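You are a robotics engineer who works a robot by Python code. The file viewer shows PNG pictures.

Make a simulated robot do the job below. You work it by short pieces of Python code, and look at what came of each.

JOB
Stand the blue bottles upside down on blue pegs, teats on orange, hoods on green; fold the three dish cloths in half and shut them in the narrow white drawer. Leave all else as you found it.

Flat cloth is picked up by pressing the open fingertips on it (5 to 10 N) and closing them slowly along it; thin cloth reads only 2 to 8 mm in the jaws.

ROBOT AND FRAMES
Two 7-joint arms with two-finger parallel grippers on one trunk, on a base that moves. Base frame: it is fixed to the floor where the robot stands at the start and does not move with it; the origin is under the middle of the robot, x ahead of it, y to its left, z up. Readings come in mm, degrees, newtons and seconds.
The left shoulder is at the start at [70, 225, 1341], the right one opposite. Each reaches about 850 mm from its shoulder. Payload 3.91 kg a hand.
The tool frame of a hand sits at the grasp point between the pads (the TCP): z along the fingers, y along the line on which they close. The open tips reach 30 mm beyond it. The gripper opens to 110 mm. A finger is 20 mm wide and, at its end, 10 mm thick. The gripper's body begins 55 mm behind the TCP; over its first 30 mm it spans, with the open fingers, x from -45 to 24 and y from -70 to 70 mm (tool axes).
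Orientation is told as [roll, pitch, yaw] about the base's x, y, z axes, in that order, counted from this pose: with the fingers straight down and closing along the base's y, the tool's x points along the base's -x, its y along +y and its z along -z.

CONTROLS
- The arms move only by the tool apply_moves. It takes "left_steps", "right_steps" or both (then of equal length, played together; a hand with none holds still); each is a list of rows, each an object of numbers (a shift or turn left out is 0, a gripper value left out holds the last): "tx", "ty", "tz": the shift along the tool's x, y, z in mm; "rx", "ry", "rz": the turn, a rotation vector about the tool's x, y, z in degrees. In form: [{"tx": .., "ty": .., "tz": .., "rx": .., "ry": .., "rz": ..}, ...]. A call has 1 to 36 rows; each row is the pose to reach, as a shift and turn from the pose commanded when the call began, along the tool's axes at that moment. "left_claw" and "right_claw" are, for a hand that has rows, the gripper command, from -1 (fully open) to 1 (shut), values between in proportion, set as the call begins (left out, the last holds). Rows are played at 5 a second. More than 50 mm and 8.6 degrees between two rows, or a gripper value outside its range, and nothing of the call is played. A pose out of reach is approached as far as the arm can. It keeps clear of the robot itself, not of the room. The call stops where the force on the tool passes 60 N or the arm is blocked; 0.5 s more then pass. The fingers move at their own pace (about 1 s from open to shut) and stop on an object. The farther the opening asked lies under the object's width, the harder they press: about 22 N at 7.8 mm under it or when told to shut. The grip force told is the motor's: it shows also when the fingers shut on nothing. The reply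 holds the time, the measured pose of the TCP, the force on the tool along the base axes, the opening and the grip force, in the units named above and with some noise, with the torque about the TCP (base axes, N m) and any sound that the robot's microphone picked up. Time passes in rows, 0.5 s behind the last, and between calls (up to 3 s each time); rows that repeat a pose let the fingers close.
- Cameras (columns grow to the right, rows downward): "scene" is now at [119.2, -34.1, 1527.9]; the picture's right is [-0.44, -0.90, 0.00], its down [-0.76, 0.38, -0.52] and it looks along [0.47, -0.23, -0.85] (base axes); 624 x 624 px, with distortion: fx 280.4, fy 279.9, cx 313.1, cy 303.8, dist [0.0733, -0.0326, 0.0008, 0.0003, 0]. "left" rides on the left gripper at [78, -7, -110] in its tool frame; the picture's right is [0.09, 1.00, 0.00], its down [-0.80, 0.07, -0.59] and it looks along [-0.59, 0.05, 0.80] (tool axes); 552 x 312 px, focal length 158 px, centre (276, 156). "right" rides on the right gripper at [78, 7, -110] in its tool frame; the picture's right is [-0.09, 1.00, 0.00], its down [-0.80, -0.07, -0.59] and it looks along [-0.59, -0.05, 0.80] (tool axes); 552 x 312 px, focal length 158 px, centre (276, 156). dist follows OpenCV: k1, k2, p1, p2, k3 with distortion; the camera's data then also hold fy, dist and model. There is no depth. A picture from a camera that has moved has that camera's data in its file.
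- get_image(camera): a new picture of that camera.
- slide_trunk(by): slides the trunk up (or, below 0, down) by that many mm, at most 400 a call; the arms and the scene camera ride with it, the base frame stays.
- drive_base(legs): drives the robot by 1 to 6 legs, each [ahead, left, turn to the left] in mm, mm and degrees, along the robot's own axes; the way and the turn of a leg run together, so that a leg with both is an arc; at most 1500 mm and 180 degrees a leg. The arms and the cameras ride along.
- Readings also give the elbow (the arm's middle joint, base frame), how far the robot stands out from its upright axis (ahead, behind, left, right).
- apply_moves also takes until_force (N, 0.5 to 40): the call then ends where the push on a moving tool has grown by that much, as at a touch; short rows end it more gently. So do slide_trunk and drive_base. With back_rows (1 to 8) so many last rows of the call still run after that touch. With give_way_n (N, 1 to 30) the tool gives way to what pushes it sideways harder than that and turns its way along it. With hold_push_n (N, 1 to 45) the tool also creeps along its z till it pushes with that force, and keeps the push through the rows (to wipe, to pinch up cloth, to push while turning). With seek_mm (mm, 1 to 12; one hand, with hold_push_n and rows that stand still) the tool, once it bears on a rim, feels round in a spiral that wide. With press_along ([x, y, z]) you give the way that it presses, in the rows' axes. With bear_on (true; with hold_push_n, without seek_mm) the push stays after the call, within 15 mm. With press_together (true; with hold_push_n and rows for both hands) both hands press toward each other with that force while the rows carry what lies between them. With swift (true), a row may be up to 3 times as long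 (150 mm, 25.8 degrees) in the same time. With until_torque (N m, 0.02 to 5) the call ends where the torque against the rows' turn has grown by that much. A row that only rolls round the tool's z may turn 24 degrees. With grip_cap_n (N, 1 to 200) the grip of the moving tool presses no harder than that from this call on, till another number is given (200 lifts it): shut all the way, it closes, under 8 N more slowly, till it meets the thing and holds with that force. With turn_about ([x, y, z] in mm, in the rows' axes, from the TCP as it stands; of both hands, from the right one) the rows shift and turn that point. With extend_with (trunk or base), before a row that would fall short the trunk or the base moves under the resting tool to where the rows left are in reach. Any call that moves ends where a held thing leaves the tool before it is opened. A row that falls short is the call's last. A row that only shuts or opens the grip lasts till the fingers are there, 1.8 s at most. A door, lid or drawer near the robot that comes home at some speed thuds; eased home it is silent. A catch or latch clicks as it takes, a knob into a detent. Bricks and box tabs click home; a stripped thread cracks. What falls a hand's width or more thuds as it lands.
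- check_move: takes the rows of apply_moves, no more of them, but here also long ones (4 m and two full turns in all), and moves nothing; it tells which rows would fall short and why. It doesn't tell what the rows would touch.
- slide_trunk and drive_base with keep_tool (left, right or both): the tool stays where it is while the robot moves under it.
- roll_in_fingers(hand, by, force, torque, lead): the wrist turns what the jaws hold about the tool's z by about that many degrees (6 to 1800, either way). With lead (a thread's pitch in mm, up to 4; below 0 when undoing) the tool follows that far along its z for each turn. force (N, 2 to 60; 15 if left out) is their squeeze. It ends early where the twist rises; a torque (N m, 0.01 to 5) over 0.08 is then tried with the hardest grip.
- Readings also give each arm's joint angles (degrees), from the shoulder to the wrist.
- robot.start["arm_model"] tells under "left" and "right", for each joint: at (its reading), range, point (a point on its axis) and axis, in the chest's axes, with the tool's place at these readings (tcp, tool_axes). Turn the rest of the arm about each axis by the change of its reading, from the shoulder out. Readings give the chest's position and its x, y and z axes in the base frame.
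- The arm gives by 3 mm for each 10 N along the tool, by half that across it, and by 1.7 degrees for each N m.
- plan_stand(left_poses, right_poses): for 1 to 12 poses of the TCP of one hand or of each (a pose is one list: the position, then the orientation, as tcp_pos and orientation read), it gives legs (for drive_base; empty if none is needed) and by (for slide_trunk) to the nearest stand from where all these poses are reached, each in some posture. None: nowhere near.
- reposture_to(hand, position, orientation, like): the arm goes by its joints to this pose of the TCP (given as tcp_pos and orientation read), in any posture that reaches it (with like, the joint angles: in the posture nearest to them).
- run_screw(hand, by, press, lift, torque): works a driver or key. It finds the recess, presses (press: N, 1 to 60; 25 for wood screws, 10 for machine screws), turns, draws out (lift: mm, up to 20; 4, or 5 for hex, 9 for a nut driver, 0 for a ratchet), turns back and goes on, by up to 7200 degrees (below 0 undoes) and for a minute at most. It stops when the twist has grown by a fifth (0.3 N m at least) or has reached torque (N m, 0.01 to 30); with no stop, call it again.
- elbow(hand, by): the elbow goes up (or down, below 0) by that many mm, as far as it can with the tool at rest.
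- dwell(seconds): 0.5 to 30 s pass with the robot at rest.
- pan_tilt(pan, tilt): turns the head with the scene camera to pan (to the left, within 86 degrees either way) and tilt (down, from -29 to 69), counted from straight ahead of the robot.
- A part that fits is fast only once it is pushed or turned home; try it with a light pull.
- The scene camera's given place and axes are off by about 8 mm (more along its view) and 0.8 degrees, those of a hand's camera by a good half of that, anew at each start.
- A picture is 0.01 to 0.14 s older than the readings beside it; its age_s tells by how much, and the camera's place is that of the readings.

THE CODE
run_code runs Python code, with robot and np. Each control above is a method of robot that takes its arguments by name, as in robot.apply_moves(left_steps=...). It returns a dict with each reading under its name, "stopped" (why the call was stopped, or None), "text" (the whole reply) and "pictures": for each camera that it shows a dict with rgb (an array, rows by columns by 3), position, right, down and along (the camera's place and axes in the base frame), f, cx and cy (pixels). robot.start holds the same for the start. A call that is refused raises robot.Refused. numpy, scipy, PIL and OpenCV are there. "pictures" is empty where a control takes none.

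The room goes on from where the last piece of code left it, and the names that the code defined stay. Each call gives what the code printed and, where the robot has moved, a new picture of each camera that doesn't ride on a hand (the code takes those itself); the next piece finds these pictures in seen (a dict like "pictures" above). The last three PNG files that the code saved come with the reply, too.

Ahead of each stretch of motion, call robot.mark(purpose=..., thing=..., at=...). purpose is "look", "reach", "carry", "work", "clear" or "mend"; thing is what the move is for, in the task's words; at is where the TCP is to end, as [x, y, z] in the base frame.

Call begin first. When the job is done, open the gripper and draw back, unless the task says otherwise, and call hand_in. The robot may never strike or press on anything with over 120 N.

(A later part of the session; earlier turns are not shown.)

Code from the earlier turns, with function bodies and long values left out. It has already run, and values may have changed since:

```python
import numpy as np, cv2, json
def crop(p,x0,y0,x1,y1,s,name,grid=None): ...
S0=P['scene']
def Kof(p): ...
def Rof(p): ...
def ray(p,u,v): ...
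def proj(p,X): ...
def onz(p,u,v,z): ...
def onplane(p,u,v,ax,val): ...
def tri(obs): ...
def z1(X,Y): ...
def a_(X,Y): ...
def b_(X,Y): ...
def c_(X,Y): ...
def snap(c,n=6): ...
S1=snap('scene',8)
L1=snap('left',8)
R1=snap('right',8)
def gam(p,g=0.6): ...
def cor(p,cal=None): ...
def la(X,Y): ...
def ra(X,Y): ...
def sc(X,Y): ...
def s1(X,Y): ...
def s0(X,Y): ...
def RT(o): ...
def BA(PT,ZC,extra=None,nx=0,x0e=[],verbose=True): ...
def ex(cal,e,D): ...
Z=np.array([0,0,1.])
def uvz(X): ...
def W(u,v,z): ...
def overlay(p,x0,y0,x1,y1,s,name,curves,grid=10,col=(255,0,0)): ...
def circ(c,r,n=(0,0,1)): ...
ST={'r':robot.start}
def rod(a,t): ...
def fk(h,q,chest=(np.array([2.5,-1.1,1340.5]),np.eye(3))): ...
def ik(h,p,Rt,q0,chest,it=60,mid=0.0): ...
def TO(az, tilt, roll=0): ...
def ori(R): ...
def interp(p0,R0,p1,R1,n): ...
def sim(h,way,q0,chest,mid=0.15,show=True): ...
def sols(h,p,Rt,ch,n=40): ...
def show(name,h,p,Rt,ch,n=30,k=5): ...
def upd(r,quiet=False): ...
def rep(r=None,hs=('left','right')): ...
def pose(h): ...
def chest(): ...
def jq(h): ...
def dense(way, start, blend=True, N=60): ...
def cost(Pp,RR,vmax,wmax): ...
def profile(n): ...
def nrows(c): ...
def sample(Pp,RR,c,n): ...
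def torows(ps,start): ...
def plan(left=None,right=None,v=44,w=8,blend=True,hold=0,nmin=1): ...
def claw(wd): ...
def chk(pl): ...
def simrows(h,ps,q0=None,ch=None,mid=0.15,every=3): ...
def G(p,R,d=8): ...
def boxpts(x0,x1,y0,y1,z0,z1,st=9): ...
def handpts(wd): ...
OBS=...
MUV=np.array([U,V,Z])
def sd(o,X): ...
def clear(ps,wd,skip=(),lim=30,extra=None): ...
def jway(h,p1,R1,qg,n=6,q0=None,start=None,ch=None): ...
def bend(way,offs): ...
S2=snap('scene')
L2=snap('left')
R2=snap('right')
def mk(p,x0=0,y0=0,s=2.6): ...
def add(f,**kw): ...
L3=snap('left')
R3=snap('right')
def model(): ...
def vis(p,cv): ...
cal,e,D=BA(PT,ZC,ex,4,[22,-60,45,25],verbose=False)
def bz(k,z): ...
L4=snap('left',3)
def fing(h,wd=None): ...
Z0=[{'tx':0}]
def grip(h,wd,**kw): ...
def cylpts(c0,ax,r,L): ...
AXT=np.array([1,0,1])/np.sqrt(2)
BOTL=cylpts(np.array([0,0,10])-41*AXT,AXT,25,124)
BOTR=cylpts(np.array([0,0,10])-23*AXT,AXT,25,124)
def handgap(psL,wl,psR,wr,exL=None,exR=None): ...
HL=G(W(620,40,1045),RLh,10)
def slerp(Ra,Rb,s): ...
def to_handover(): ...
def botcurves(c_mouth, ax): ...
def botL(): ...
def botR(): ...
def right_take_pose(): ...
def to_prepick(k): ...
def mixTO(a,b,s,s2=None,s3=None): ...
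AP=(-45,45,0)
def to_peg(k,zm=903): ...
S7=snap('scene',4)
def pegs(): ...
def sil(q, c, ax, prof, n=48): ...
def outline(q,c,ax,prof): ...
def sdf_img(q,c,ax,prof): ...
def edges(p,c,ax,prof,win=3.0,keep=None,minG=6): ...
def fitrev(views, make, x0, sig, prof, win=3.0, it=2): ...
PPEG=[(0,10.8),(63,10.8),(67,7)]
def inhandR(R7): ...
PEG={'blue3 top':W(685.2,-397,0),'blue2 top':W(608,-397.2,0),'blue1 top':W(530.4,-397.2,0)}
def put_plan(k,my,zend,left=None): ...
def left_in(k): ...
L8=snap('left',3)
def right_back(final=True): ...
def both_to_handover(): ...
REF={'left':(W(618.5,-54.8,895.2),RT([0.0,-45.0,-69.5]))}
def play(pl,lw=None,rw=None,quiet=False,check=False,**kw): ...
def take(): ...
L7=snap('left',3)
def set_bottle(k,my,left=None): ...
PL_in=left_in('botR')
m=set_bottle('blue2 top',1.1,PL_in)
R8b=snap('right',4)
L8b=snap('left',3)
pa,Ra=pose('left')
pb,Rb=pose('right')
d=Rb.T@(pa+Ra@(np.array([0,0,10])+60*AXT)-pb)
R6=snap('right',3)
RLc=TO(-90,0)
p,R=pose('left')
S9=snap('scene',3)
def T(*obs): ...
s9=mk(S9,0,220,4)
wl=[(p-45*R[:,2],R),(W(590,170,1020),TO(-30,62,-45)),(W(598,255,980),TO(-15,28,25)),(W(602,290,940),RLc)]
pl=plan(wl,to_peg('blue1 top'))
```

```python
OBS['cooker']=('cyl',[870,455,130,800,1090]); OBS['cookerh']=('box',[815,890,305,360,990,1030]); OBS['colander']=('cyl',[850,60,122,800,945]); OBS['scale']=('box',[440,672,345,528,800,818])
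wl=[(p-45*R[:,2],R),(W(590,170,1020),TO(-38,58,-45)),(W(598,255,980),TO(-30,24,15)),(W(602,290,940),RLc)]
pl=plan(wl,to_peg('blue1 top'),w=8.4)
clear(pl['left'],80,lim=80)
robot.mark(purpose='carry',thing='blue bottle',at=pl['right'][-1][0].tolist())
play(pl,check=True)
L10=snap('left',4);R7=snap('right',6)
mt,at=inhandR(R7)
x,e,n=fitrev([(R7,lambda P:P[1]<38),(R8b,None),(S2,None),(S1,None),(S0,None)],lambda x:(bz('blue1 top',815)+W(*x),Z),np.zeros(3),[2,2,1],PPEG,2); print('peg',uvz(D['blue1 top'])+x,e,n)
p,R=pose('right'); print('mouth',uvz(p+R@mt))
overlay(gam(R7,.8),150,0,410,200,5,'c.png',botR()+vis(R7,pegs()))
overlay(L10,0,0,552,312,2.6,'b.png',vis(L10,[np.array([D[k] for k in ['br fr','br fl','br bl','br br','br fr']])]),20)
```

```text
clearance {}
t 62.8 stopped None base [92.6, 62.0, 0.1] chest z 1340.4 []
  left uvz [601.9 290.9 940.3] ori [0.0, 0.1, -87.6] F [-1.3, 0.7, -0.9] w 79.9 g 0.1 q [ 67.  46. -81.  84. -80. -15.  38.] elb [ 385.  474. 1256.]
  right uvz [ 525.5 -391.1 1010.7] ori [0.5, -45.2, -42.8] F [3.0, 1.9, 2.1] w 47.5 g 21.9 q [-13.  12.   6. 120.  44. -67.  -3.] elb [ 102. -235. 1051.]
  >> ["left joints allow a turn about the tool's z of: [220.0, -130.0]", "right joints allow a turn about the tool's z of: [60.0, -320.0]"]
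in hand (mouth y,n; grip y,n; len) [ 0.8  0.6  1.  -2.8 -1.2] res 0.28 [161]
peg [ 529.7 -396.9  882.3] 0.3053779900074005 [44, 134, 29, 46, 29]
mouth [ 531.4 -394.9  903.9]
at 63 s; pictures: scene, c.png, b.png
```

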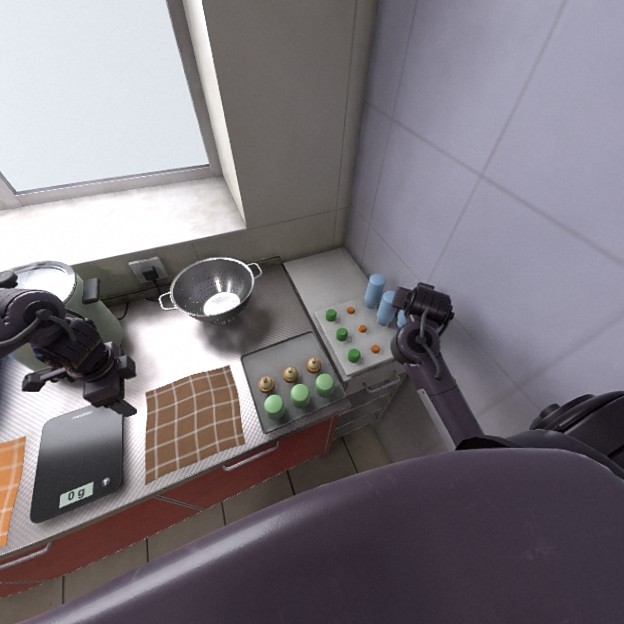

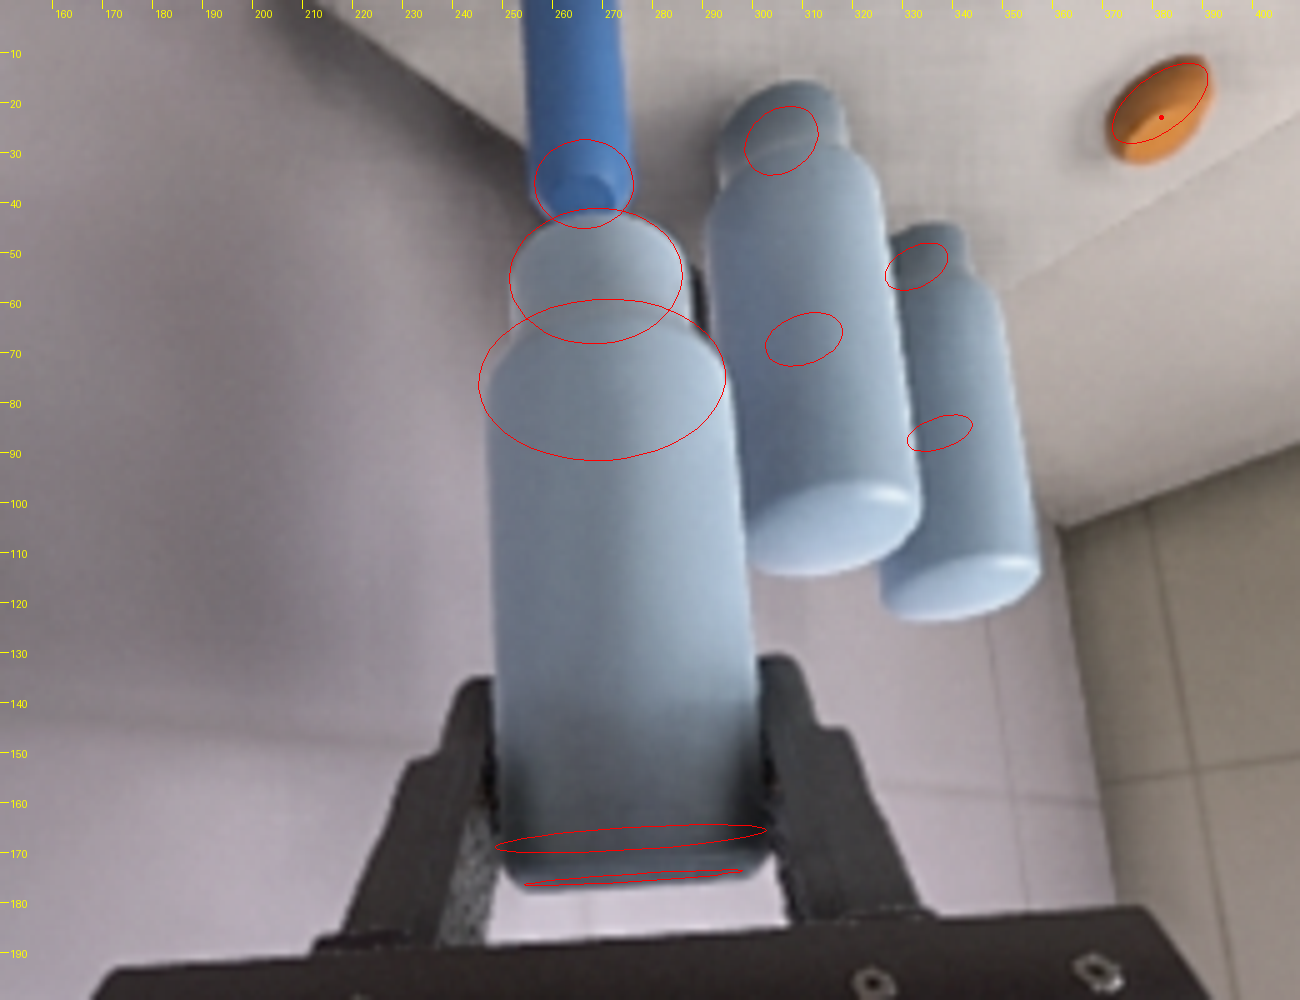

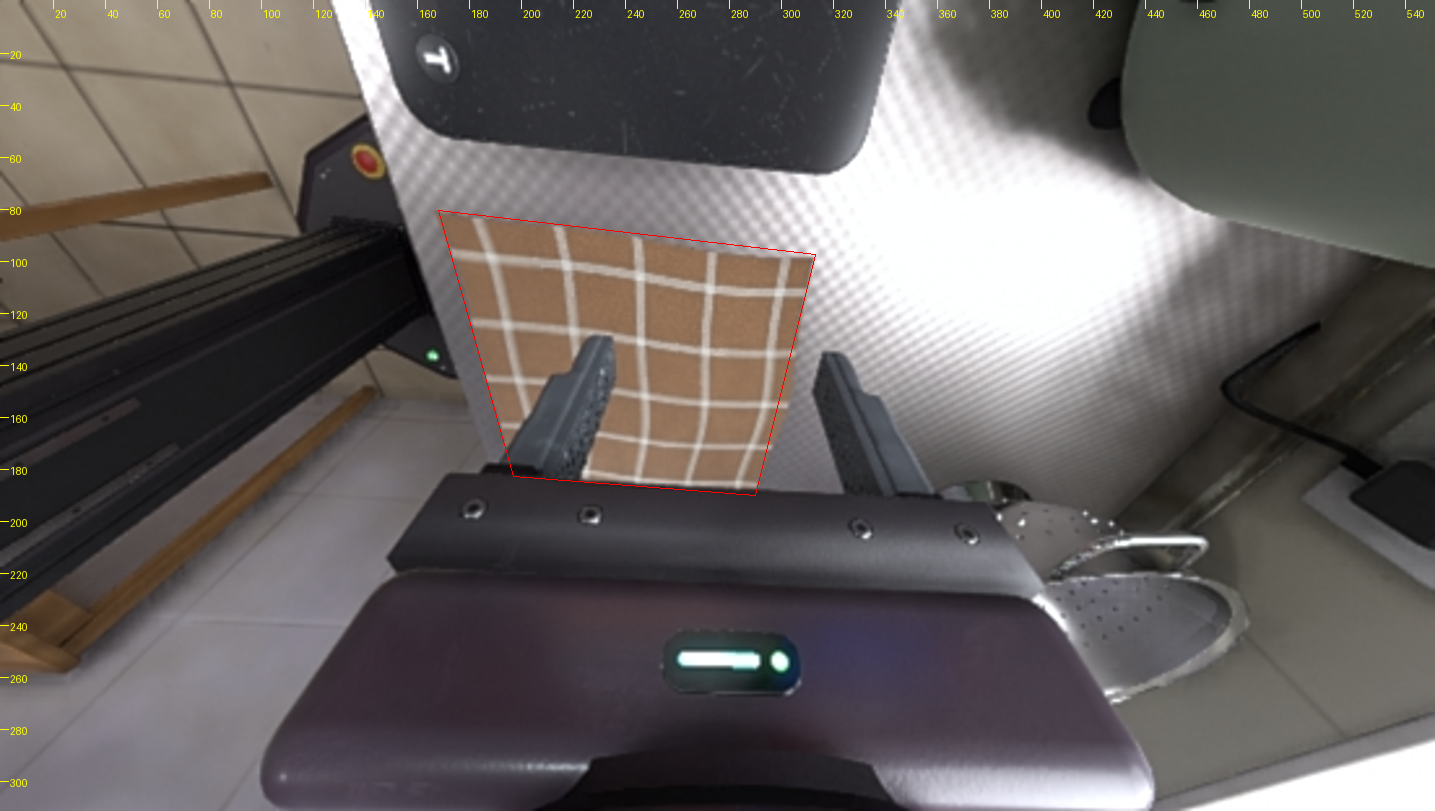

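```python
PEG['blue1 top']=W(529.9,-397,0)
m=set_bottle('blue1 top',0.8)
R8c=snap('right',4)
overlay(gam(R8c,.8),100,0,552,200,3,'c.png',botR()+vis(R8c,pegs()))
if m[2]<816.5:
    robot.mark(purpose='clear',thing='blue bottle',at=pose('right')[0].tolist())
    grip('right',62); rep(hs=['right'])
    OBS['blue1']=('cyl',[530,-397,25,814,938])
# refine teats, hoods and pegs from all pictures so far
PTE=[(0,21),(16,21),(16.1,16),(24,15.5),(30,6),(31,5),(45,5),(48,2)]
PH=[(0,24),(44,24),(48,21)]
for k,views in [('teatL',[L3,L4,R3]),('teatM',[R3,L8]),('teatR',[R3,L8b,L7])]:
    for it in range(1):
        x,e,n=fitrev([(p,None) for p in views+[S2,S9]],lambda x:(bz(k,805)+W(*x),Z),np.zeros(3),[2,2,2],PTE,2.5); print(k,uvz(bz(k,805))+x,'%.2f'%e,n)
for k,views in [('hoodL',[L3,L4,S9]),('hoodM',[L8,S2,S9,R2]),('hoodR',[L7,L8b,S2,S9,R2,R1])]:
    x,e,n=fitrev([(p,None) for p in views+[S1]],lambda x:(bz(k,805)+W(*x),Z),np.zeros(3),[2,2,2],PH,3); print(k,uvz(bz(k,805))+x,'%.2f'%e,n)
for k,views in [('or1',[L2,L1]),('or2',[R8c,L2]),('or3',[R8b,R8c,R7])]:
    x,e,n=fitrev([(p,None) for p in views+[S2,S7,S1]],lambda x:(bz(k,815)+W(*x),Z),np.zeros(3),[2,2,1],[(0,12.5),(5,12.5),(9,9)],2.5); print(k,uvz(bz(k,815))+x,'%.2f'%e,n)
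for k,views in [('gr1',[L2,L7,L8b]),('gr2',[L2]),('gr3',[])]:
    x,e,n=fitrev([(p,None) for p in views+[S2,S7,S1]],lambda x:(bz(k,815)+W(*x),Z),np.zeros(3),[2,2,1],[(0,17),(24,17),(28,13.5)],2.5); print(k,uvz(bz(k,815))+x,'%.2f'%e,n)
```

```text
clearance {'wall': (19, 0), 'blue2': (12, 4), 'blue1': (21, 7)}
t 66.9 stopped None base [92.6, 62.0, 0.1] chest z 1340.5 []
  left uvz [601.8 291.5 940.5] ori [0.0, 0.1, -87.5] F [-1.7, 0.2, -1.0] w 79.9 g 0.1 q [ 67.  46. -81.  84. -80. -15.  38.] elb [ 385.  474. 1256.]
  right uvz [ 523.6 -392.3  921.1] ori [0.0, -44.9, -42.5] F [2.4, 1.5, 7.1] w 47.5 g 22.0 q [-15.   3.  11. 109.  30. -52.   4.] elb [  92. -187. 1047.]
  >> ["right joints allow a turn about the tool's z of: [30.0, -300.0]"]
mouth [ 529.  -396.6  813.5]
t 68.5 stopped None base [92.6, 62.0, 0.1] chest z 1340.4 []
  right uvz [ 523.1 -392.8  921.6] ori [0.0, -44.9, -42.5] F [3.8, 1.6, 3.3] w 62.4 g 0.0 q [-15.   3.  11. 109.  30. -52.   4.] elb [  90. -187. 1047.]
  >> ['left_mean force: [-1.62, 0.55, -1.32]', 'right_mean force: [3.94, 1.6, 3.62]', "right joints allow a turn about the tool's z of: [30.0, -300.0]"]
teatL [548.9   6.2 804.6] 0.45 [75, 121, 83, 27, 23]
teatM [550.2 -63.7 804.3] 0.58 [107, 107, 22, 28]
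teatR [ 551.4 -133.5  804.5] 0.39 [98, 113, 73, 26, 22]
hoodL [478.7   5.3 804. ] 0.44 [89, 102, 39, 35]
hoodM [480.  -65.1 803.9] 0.43 [84, 41, 37, 110, 38]
hoodR [ 481.1 -134.7  803.7] 0.42 [89, 85, 41, 39, 110, 88, 40]
or1 [ 529.6 -321.5  815.5] 0.24 [36, 29, 17, 17, 25]
or2 [ 606.6 -321.5  816.1] 0.39 [52, 26, 16, 16, 22]
or3 [ 684.6 -321.9  815.5] 0.34 [52, 39, 39, 15, 15, 20]
gr1 [ 529.5 -248.6  815.8] 0.35 [70, 44, 56, 27, 27, 36]
gr2 [ 607.1 -249.   815.6] 0.31 [55, 26, 26, 33]
gr3 [ 685.1 -249.2  814.8] 0.20 [25, 25, 30]
at 69 s; pictures: scene, c.png
```

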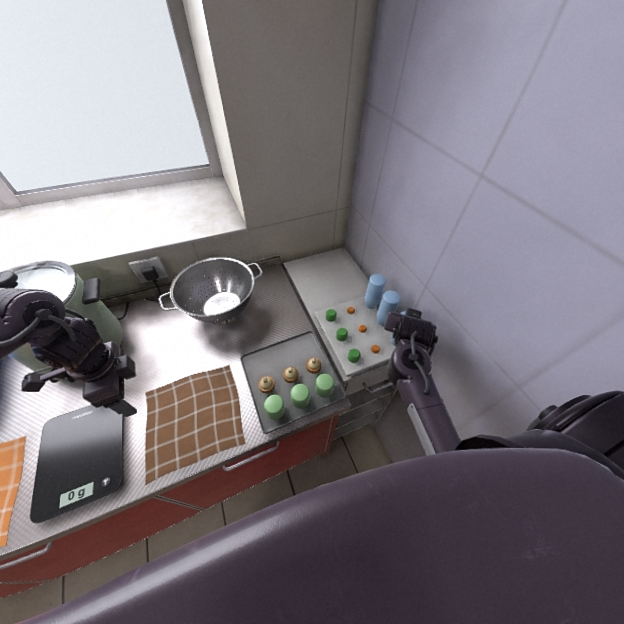

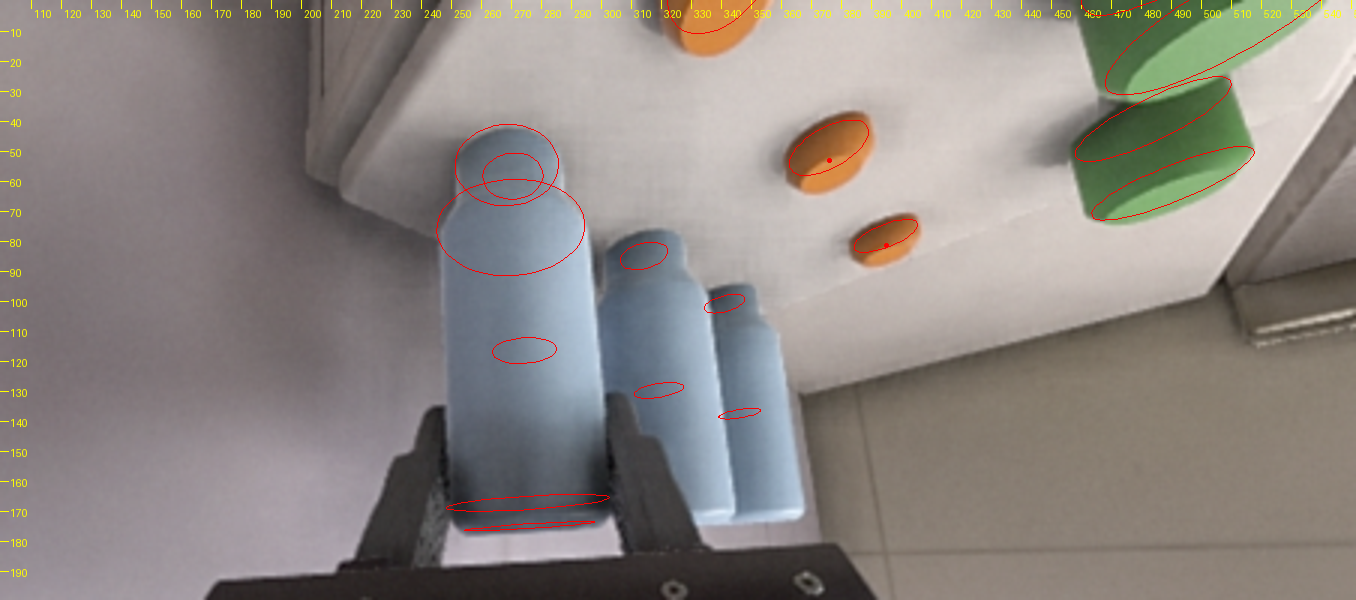

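```python
POS={'teatL':(548.9,6.2),'teatM':(550.2,-63.7),'teatR':(551.4,-133.5),'hoodL':(478.7,5.3),'hoodM':(480,-65),'hoodR':(481.1,-134.6),
'or1':(529.6,-321.6),'or2':(607.1,-321.7),'or3':(684.8,-321.9),'gr1':(529.5,-248.7),'gr2':(607.2,-249),'gr3':(685,-249.2)}
OBS['tray']=('box',[432,665,-172,50,0,804.5]); OBS['trayrimR']=('box',[432,665,-174,-166,0,814]); OBS['trayrimL']=('box',[432,665,42,52,0,814]); OBS['trayrimF']=('box',[430,440,-174,52,0,814])
for k in ['teatL','teatM','teatR']: OBS[k]=('cyl',[*POS[k],21,804,829]); OBS[k+'n']=('cyl',[*POS[k],6,804,853])
for k in ['hoodL','hoodM','hoodR']: OBS[k]=('cyl',[*POS[k],24,804,853])
for k in ['gr1','gr2','gr3']: OBS[k]=('cyl',[*POS[k],17,815,844])
TT=28; DT=22; HT=14.8
AK=(-15,TT,0); AO=(-60,TT,0)
def at_pose(k,zb,a,h=HT,d=DT): return G(W(*POS[k],zb+h),TO(*a),d)
def to_pick(k,a0,a1,back=45,zt=905,h=HT,d=DT,zb=804.5):
    p,R=pose('right'); g=at_pose(k,zb,a1,h,d); b=p-back*R[:,2]+10*Z
    top=g[0]+W(-8,-4,52)
    mid=(b+top)/2; mid[2]=max(zt,mid[2]+8)
    return [(b,R),(mid,mixTO(a0,a1,.6)),(top,g[1]),(g[0]+18*Z,g[1]),g]
pl=plan(right=to_pick('teatR',AP,AK,back=50),v=38)
simrows('right',pl['right'],mid=.03); clear(pl['right'],62,lim=35); chk(pl)
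for k,o in [('teatR','or3'),('teatM','or2'),('teatL','or1')]:
    print(k); clear([at_pose(k,804.5,AK)],60,lim=25); clear([at_pose(o,815.3+dz,AO) for dz in (0,20,40,60)],56,lim=35)
```

```text
0 [ 516.3 -389.5  933.9] [-17.   5.  10. 112.  31. -54.   5.] dq 2 err 0 elb [  85. -195. 1049.] wr [ 421. -295. 1068.]
3 [ 504.6 -316.3  956.8] [-21.  10.  -1. 121.  38. -63.   1.] dq 4 err 0 elb [  63. -215. 1058.] wr [ 407. -244. 1102.]
6 [ 520.4 -213.9  927. ] [-16.  13. -16. 117.  40. -68.   1.] dq 7 err 0 elb [  86. -228. 1054.] wr [ 426. -172. 1086.]
9 [ 538.5 -131.9  874.4] [-10.   9. -25. 106.  35. -66.   3.] dq 7 err 0 elb [ 117. -205. 1045.] wr [ 452. -109. 1042.]
11 [ 541.4 -130.8  838.7] [-10.   7. -23.  99.  29. -61.   8.] dq 2 err 0 elb [ 116. -197. 1044.] wr [ 455. -108. 1006.]
clearance {'wall': (23, 0), 'blue1': (1, 1), 'blue2': (21, 0), 'teatRn': (22, 8), 'teatR': (10, 10), 'teatM': (1, 11), 'hoodR': (14, 11), 'trayrimR': (-2, 11), 'teatMn': (15, 10), 'counter': (8, 11), 'tray': (3, 11), 'cab': (19, 11), 'hoodM': (24, 11)}
12 rows: every row is in reach
teatR
clearance {'counter': (8, 0), 'tray': (3, 0), 'cab': (20, 0), 'teatR': (9, 0), 'teatM': (2, 0), 'hoodR': (14, 0), 'hoodM': (24, 0), 'trayrimR': (-3, 0), 'teatMn': (16, 0), 'teatRn': (24, 0)}
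clearance {'cab': (3, 0), 'blue2': (16, 0), 'blue3': (28, 3), 'gr3': (24, 0)}
teatM
clearance {'counter': (8, 0), 'tray': (3, 0), 'teatR': (7, 0), 'teatM': (9, 0), 'teatL': (2, 0), 'hoodR': (21, 0), 'hoodM': (14, 0), 'hoodL': (24, 0), 'teatLn': (16, 0), 'teatMn': (24, 0), 'teatRn': (21, 0)}
clearance {'cab': (3, 0), 'blue1': (16, 0), 'blue2': (28, 0), 'gr2': (24, 0)}
teatL
clearance {'counter': (8, 0), 'tray': (3, 0), 'teatM': (7, 0), 'teatL': (9, 0), 'hoodM': (21, 0), 'hoodL': (14, 0), 'trayrimL': (-4, 0), 'teatLn': (24, 0), 'teatMn': (21, 0)}
clearance {'cab': (3, 0), 'blue1': (28, 3), 'gr1': (24, 0)}
at 69 s; pictures: scene
```

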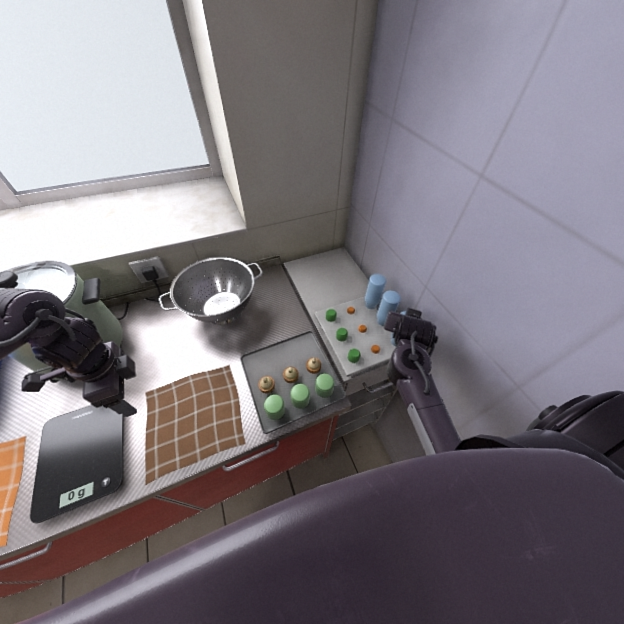

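```python
S11=snap('scene',8)
print('BL',T(mk(L3)(833,106),mk(L4)(895,150),s9(968,549)))
print('FL',T(mk(L2)(725,428),s9(1063,851)))
print('FR',T(mk(L2)(238,428),mk(R2)(1045,405),ra(1085,517),a_(508,762)))
rim=lambda z:[np.array([W(u,v,z) for u in np.linspace(440,660,12)]) for v in (-175,-165,40,50)]
overlay(S11,225,320,365,450,9,'a.png',rim(812))
overlay(gam(R3,.7),0,150,200,312,6,'b.png',vis(R3,[np.array([W(u,v,812) for u in np.linspace(520,660,12)]) for v in (-175,-165)]))
overlay(L7,140,0,380,130,5,'c.png',[np.array([W(u,v,812) for u in np.linspace(440,660,12)]) for v in (-175,-165)])
```

```text
BL (array([659.8,  48.3, 805.9]), [array([0.3, 0.8]), array([-0.9, -1.2]), array([-0.1, -0.1])])
FL (array([433.3,  44.2, 811.7]), [array([-1.7,  0. ]), array([-0.8,  0.4])])
FR (array([ 443.7, -179.7,  806.1]), [array([ 1.1, -1.7]), array([-1.6,  0.1]), array([2.3, 0.4]), array([ 0.8, -0.4])])
at 69 s; pictures: a.png, b.png, c.png
```

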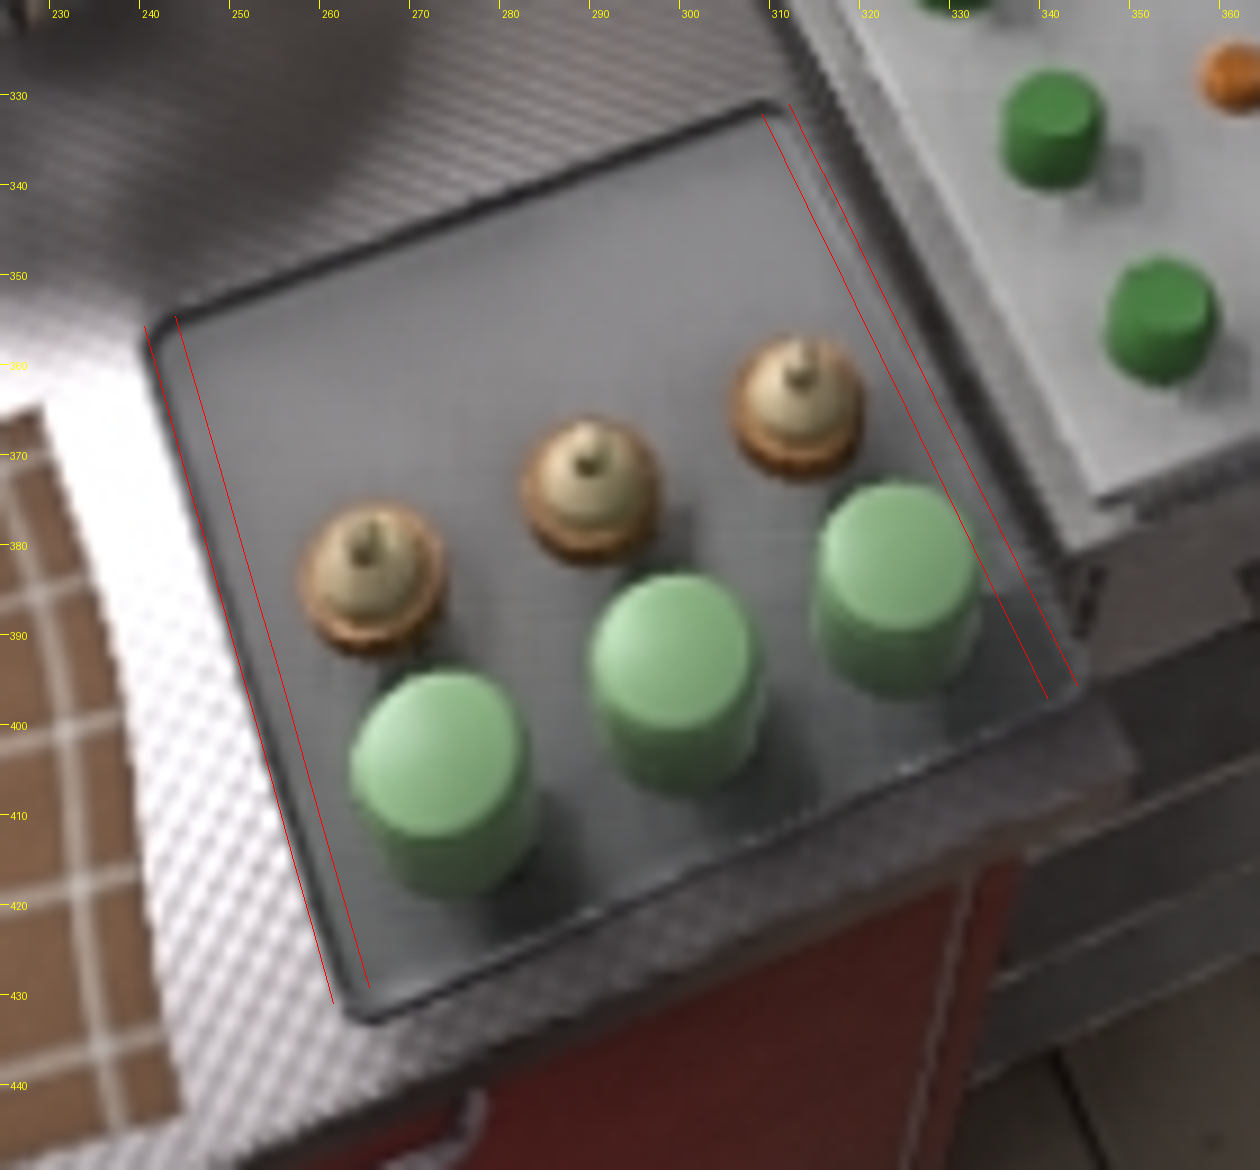

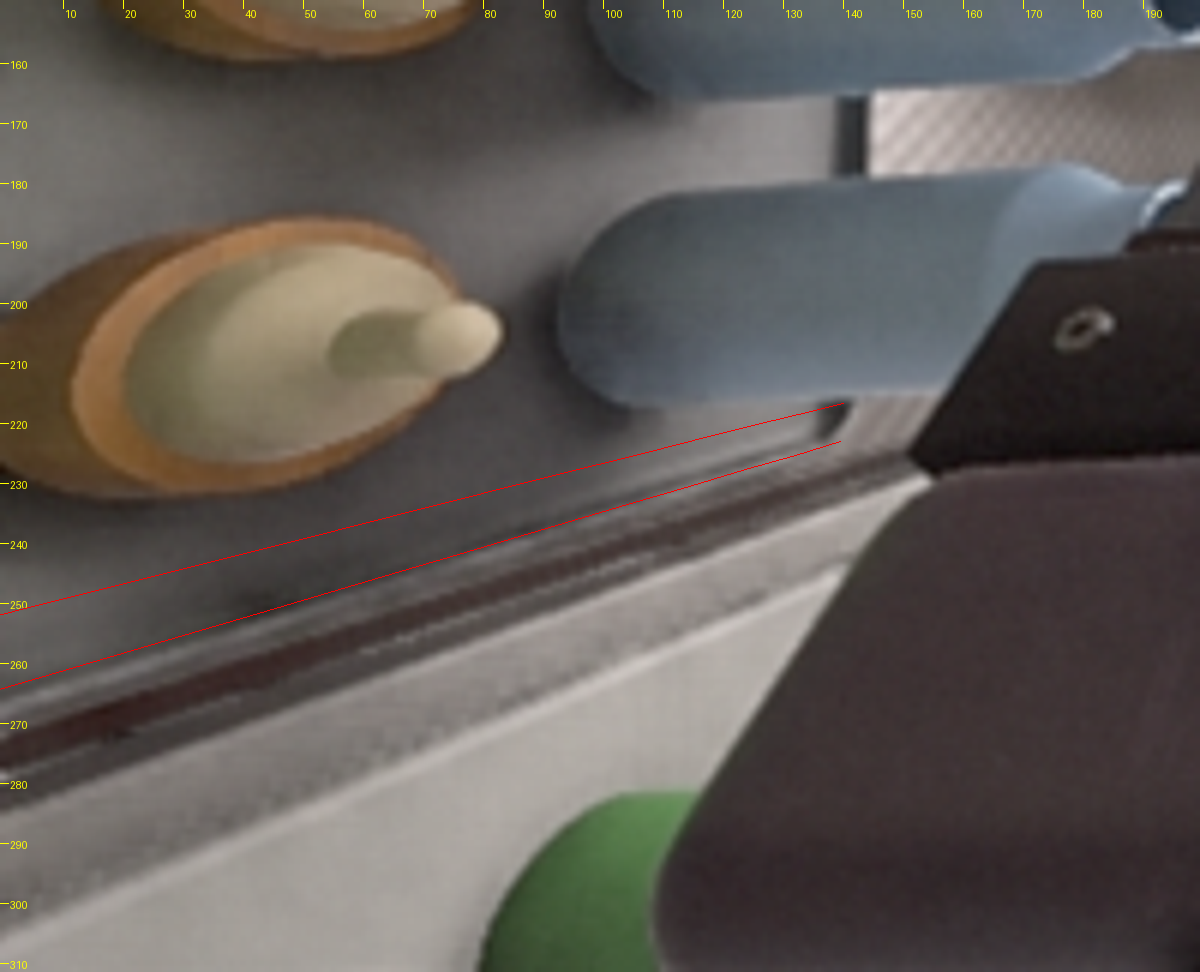

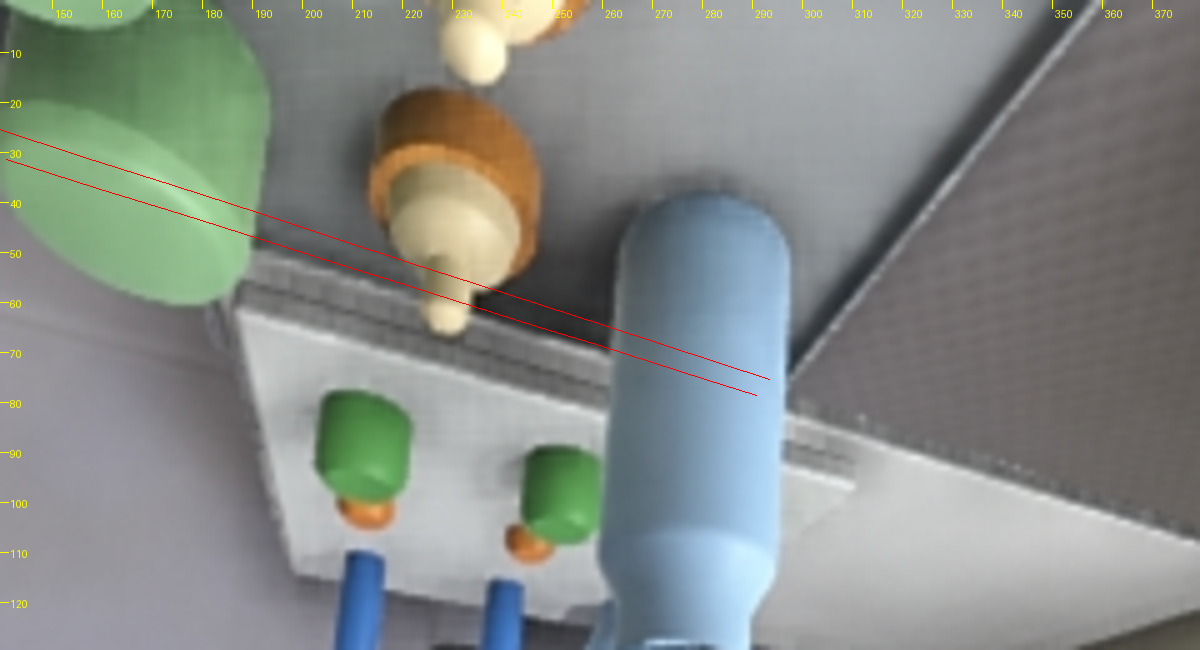

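```python
OBS['trayrimR']=('box',[432,665,-180,-173,0,811.5]); OBS['trayrimL']=('box',[432,665,44.5,52,0,811.5]); OBS['trayrimF']=('box',[430,440,-174,52,0,811.5])
def minc(ps,wd,skip):
    H=handpts(wd); b=(99,'')
    for p,R in ps:
        X=(p+H@R.T)@MUV.T
        for k,o in OBS.items():
            if k in skip: continue
            b=min(b,(round(float(sd(o,X).min()),1),k))
    return b
fl=('tray','counter','cab')
for t in (18,22,26):
    print('tilt',t)
    for k,gone in [('teatR',[]),('teatM',['teatR']),('teatL',['teatR','teatM'])]:
        sk=fl+tuple(g+s for g in gone+[k] for s in('','n'))
        print('  ',k,[(az,minc([at_pose(k,804.5+dz,(az,t,0)) for dz in(0,15)],55,sk)) for az in(-25,-32,-40)])
    print('   put',[(az,minc([at_pose('or2',815.3+dz,(az,t,0)) for dz in(0,20,40,60)],55,fl)) for az in(-55,-60,-65,-70)])
```

```text
tilt 18
   teatR [(-25, (3.0, 'trayrimR')), (-32, (3.5, 'trayrimR')), (-40, (4.5, 'trayrimR'))]
   teatM [(-25, (5.8, 'teatL')), (-32, (8.5, 'teatL')), (-40, (7.9, 'hoodM'))]
   teatL [(-25, (1.3, 'trayrimL')), (-32, (2.7, 'trayrimL')), (-40, (4.5, 'trayrimL'))]
   put [(-55, (11.4, 'blue1')), (-60, (10.3, 'blue1')), (-65, (10.8, 'blue1')), (-70, (12.9, 'blue1'))]
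tilt 22
   teatR [(-25, (3.2, 'trayrimR')), (-32, (4.3, 'trayrimR')), (-40, (5.0, 'trayrimR'))]
   teatM [(-25, (5.4, 'teatL')), (-32, (7.2, 'teatL')), (-40, (5.0, 'hoodM'))]
   teatL [(-25, (1.5, 'trayrimL')), (-32, (2.5, 'trayrimL')), (-40, (4.5, 'trayrimL'))]
   put [(-55, (11.6, 'blue1')), (-60, (12.1, 'blue1')), (-65, (14.0, 'blue1')), (-70, (17.3, 'blue1'))]
tilt 26
   teatR [(-25, (3.5, 'trayrimR')), (-32, (4.5, 'trayrimR')), (-40, (2.1, 'hoodR'))]
   teatM [(-25, (4.3, 'teatL')), (-32, (6.1, 'teatL')), (-40, (2.0, 'hoodM'))]
   teatL [(-25, (1.3, 'trayrimL')), (-32, (2.5, 'trayrimL')), (-40, (2.1, 'hoodL'))]
   put [(-55, (12.9, 'blue1')), (-60, (14.8, 'blue1')), (-65, (17.9, 'blue1')), (-70, (22.1, 'blue1'))]
at 69 s; pictures: none, as the robot has not moved
```

```python
TT=22; HT=14.4; AK=(-37,TT,0); AO=(-65,TT,0)
def to_hover(k,a0,a1,back=45,zt=905,h=HT,d=DT,zb=804.5,hov=42,lift=10):
    p,R=pose('right'); g=at_pose(k,zb,a1,h,d); b=p-back*R[:,2]+lift*Z
    top=g[0]+hov*Z
    mid=b*.35+top*.65; mid[2]=max(zt,mid[2]+12)
    return [((p+b)/2,R),(b,R),(mid,mixTO(a0,a1,.75)),(top,g[1])]
pl=plan(right=to_hover('teatR',AP,AK,back=66),v=38)
clear(pl['right'][:3],62,lim=35);clear(pl['right'][3:],55,lim=35)
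robot.mark(purpose='reach',thing='teat',at=at_pose('teatR',804.5,AK)[0].tolist())
play(pl,rw=60,check=True)
def tmodel(keys,z=804.5):
    cv=[]
    for k in keys:
        c=W(*POS[k],z)
        if k[0]=='t': cv+=[circ(c,21),circ(c+16.3*Z,21),c+47*Z]
        if k[0]=='h': cv+=[circ(c,24),circ(c+44*Z,24)]
        if k[0]=='o': c=W(*POS[k],815.3); cv+=[circ(c,12.5),circ(c+9*Z,9)]
        if k[0]=='g': c=W(*POS[k],815.3); cv+=[circ(c,17),circ(c+28*Z,13.5)]
    return cv
R12=snap('right',4); overlay(gam(R12,.8),100,0,450,200,4,'c.png',vis(R12,tmodel(POS))+fing('right'))
x,e,n=fitrev([(R12,None)],lambda x:(W(*POS['teatR'],804.5)+W(*x),Z),np.zeros(3),[2,2,.5],PTE,2.5); print(x,e,n)
```

```text
clearance {'wall': (26, 0), 'blue1': (4, 0), 'blue2': (22, 0)}
clearance {'blue1': (30, 0), 'teatRn': (13, 6), 'teatR': (22, 7), 'hoodR': (23, 7), 'teatM': (29, 7), 'teatMn': (30, 7)}
t 71.7 stopped None base [92.6, 62.0, 0.1] chest z 1340.2 []
  left uvz [602.3 292.  940.1] ori [0.0, 0.1, -87.5] F [-0.9, -0.6, 1.2] w 79.9 g 0.1 q [ 67.  46. -81.  85. -80. -15.  38.] elb [ 384.  474. 1256.]
  right uvz [ 546.3 -128.1  878.4] ori [-0.2, -22.2, -34.5] F [2.3, 0.6, 1.6] w 59.4 g 0.0 q [  1.  -8. -23.  93.  79. -64. -24.] elb [ 179. -123. 1045.]
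  >> ["right joints allow a turn about the tool's z of: [0.0, -360.0]"]
[ 1.1  0.2 -1. ] 0.287161722779274 [77]
at 72 s; pictures: scene, c.png
```

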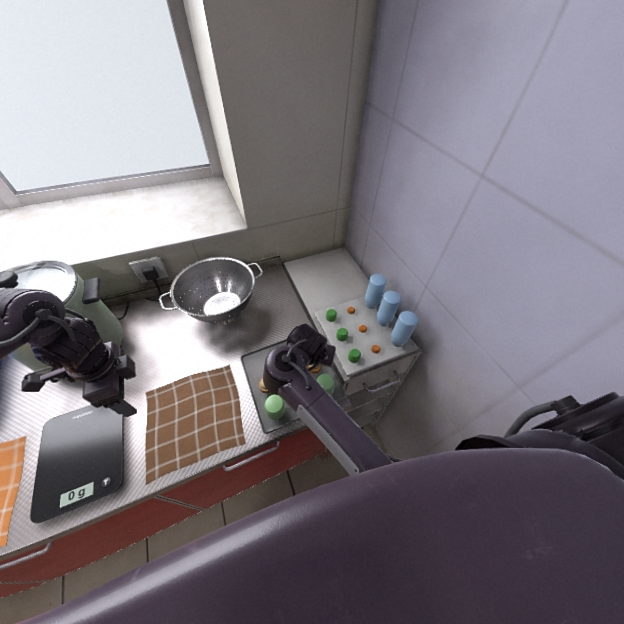

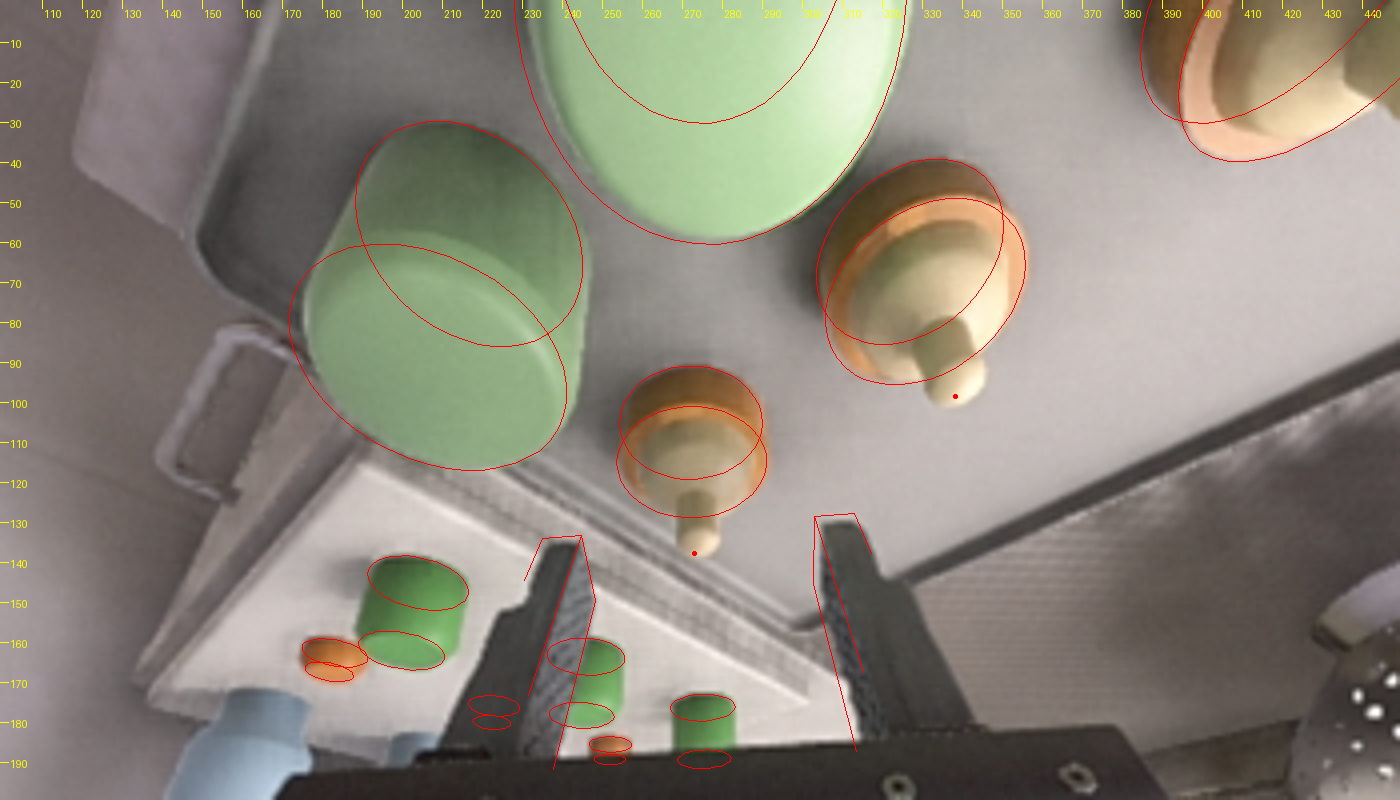

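```python
def down_grip(k,a,wd,wgrip,h=HT,d=DT,dxy=(0,0),guard=True):
    g=at_pose(k,804.5,a,h,d); g=(g[0]+W(*dxy,0),g[1]); z0=pose('right')[0][2]-g[0][2]
    pl={'right':[(g[0]+z0*f*Z,g[1]) for f in (.8,.5,.22,.06,0)]}
    play(pl,rw=wd,**({'until_force':8} if guard else {}),quiet=True)
    e=pose('right')[0]-g[0]; print('at grasp, err',uvz(e),ST['r']['stopped'])
    assert np.linalg.norm(e)<2.5 and ST['r']['stopped'] is None
    REF['right']=(pose('right')[0]*.5+g[0]*.5,slerp(pose('right')[1],g[1],.5))
    grip('right',wgrip); rep(hs=['right'])
down_grip('teatR',AK,55,28,dxy=(.6,0))
OBS.pop('teatR');OBS.pop('teatRn')
def held(a,h,d,r,L):
    up=TO(*a).T@Z; return cylpts(np.array([0,0,d])-h*up,up,r,L)
def carry(k,a0,a1,zb=870,hov=22,h=HT,d=DT,off=(0,14)):
    p,R=pose('right'); g=at_pose(k,815.3+hov,a1,h,d); zt=at_pose(k,zb,a1,h,d)[0][2]
    u,v,z=uvz(p); ug,vg,zg=uvz(g[0])
    return [(p+25*Z,R),(W(u+.12*(ug-u),v+.1*(vg-v),zt-3),mixTO(a0,a1,.15)),(W(u+.7*(ug-u),v+.62*(vg-v),zt+4),mixTO(a0,a1,.75)),(W(ug-off[0],vg+off[1],(zt+zg)/2+3),g[1]),g]
pl=plan(right=carry('or3',AK,AO),v=36)
simrows('right',pl['right'],mid=.03); clear(pl['right'],42,lim=35,extra=held(AK,HT,DT,21,16)); chk(pl)
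```

```text
at grasp, err [-0.4 -0.9  0.6] None
t 74.5 stopped None base [92.6, 62.0, 0.1] chest z 1340.2 []
  right uvz [ 545.3 -129.2  839.7] ori [-0.1, -21.5, -34.5] F [2.3, -0.2, 0.9] w 40.6 g 21.6 q [ -2.  -7. -21.  90.  64. -62. -10.] elb [ 164. -125. 1043.]
  >> ['left_mean force: [-0.63, -0.07, -0.1]', 'right_mean force: [2.02, -0.09, 0.66]', "right joints allow a turn about the tool's z of: [0.0, -360.0]"]
0 [ 545.3 -129.2  854. ] [  0.  -3. -25.  91.  68. -67.  -9.] dq 5 err 0 elb [ 174. -144. 1042.] wr [ 490.  -87. 1031.]
3 [ 589.2 -180.4  906.4] [ 14.  15. -36.  90.  67. -88.  13.] dq 8 err 0 elb [ 238. -237. 1060.] wr [ 541. -128. 1083.]
6 [ 657.4 -263.4  906.5] [ 23.   9. -19.  73.  52. -83.  21.] dq 7 err 0 elb [ 286. -215. 1074.] wr [ 622. -202. 1083.]
9 [ 681.3 -314.4  872.1] [ 28.   6.  -8.  58.  42. -73.  26.] dq 2 err 0 elb [ 312. -203. 1087.] wr [ 651. -250. 1048.]
clearance {'counter': (19, 0), 'tray': (14, 0), 'cab': (22, 9), 'teatM': (19, 0), 'hoodR': (13, 0), 'trayrimR': (19, 0), 'teatMn': (25, 0), 'gr2': (29, 4), 'gr3': (21, 7), 'blue2': (14, 9), 'blue3': (30, 9)}
10 rows: every row is in reach
at 75 s; pictures: scene
```

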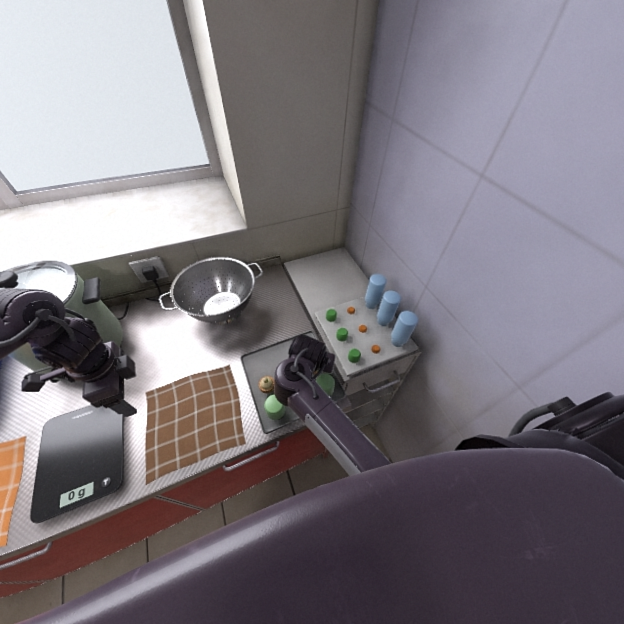

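```python
def carry(k,a0,a1,zb=868,hov=22,h=HT,d=DT,off=(0,14),xt=6):
    p,R=pose('right'); g=at_pose(k,815.3+hov,a1,h,d); zt=at_pose(k,zb,a1,h,d)[0][2]
    u,v,z=uvz(p); ug,vg,zg=uvz(g[0]); X=lambda R,t:R@rod(np.array([0,1.,0]),-np.radians(t))
    return [(p+25*Z,R),(W(u+.12*(ug-u),v+.1*(vg-v),zt-3),X(mixTO(a0,a1,.15),xt*.7)),(W(u+.7*(ug-u),v+.62*(vg-v),zt+2),X(mixTO(a0,a1,.75),xt)),(W(ug-off[0],vg+off[1],(zt+zg)/2+3),X(g[1],xt*.3)),g]
pl=plan(right=carry('or3',AK,AO),v=36)
print([round(float(np.degrees(np.arccos(-R[2,2])))) for p,R in pl['right']])
clear(pl['right'],42,lim=30,extra=held(AK,HT,DT,21,16))
robot.mark(purpose='carry',thing='teat',at=at_pose('or3',815.3,AO)[0].tolist())
play(pl,check=True)
def inhand(pic,a,h,d,prof,keep,win=2.5):
    p,R=pose('right'); up=TO(*a).T@Z; Y=np.array([0,1.,0]); N=np.cross(Y,up); c0=np.array([0,0,d])-h*up
    make=lambda x:(p+R@(c0+x[0]*Y+x[1]*N+x[2]*up),R@up)
    x,e,n=fitrev([(pic,keep)],make,np.zeros(3),[1.5,1.5,.7],prof,win); print('in hand y,n,up',x,'%.2f'%e,n,'-> base at',uvz(make(x)[0])); return c0+x[0]*Y+x[1]*N,make(np.zeros(3))
R13=snap('right',4)
ct,(c,ax)=inhand(R13,AK,HT,DT,PTE,lambda P:P[1]<128)
overlay(gam(R13,.8),170,40,390,200,6,'c.png',vis(R13,tmodel(['or3','gr3','or2']))+[circ(c,21,ax),circ(c+16.3*ax,21,ax),c+47*ax])
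```

```text
[22, 23, 26, 27, 27, 28, 27, 25, 23, 22]
clearance {'counter': (19, 0), 'tray': (14, 0), 'teatM': (19, 0), 'hoodR': (13, 0), 'trayrimR': (19, 0), 'teatMn': (25, 0), 'gr2': (25, 5), 'gr3': (20, 7), 'blue2': (14, 9), 'cab': (22, 9), 'blue3': (30, 9)}
t 77.5 stopped None base [92.6, 62.0, 0.1] chest z 1340.3 []
  left uvz [602.3 291.5 940.2] ori [0.0, 0.1, -87.5] F [1.7, 0.9, -0.3] w 79.9 g 0.0 q [ 67.  47. -81.  85. -80. -15.  38.] elb [ 384.  475. 1256.]
  right uvz [ 681.5 -313.9  872.1] ori [0.2, -22.0, -62.3] F [3.4, 1.0, 0.5] w 40.6 g 22.4 q [ 33.  -4.   6.  54.  59. -60.   0.] elb [ 331. -160. 1100.]
  >> ["right joints allow a turn about the tool's z of: [120.0, -360.0]"]
in hand y,n,up [ 0.9 -1.  -0.5] 0.25 [30] -> base at [ 685.5 -320.1  836.8]
at 78 s; pictures: scene, c.png
```

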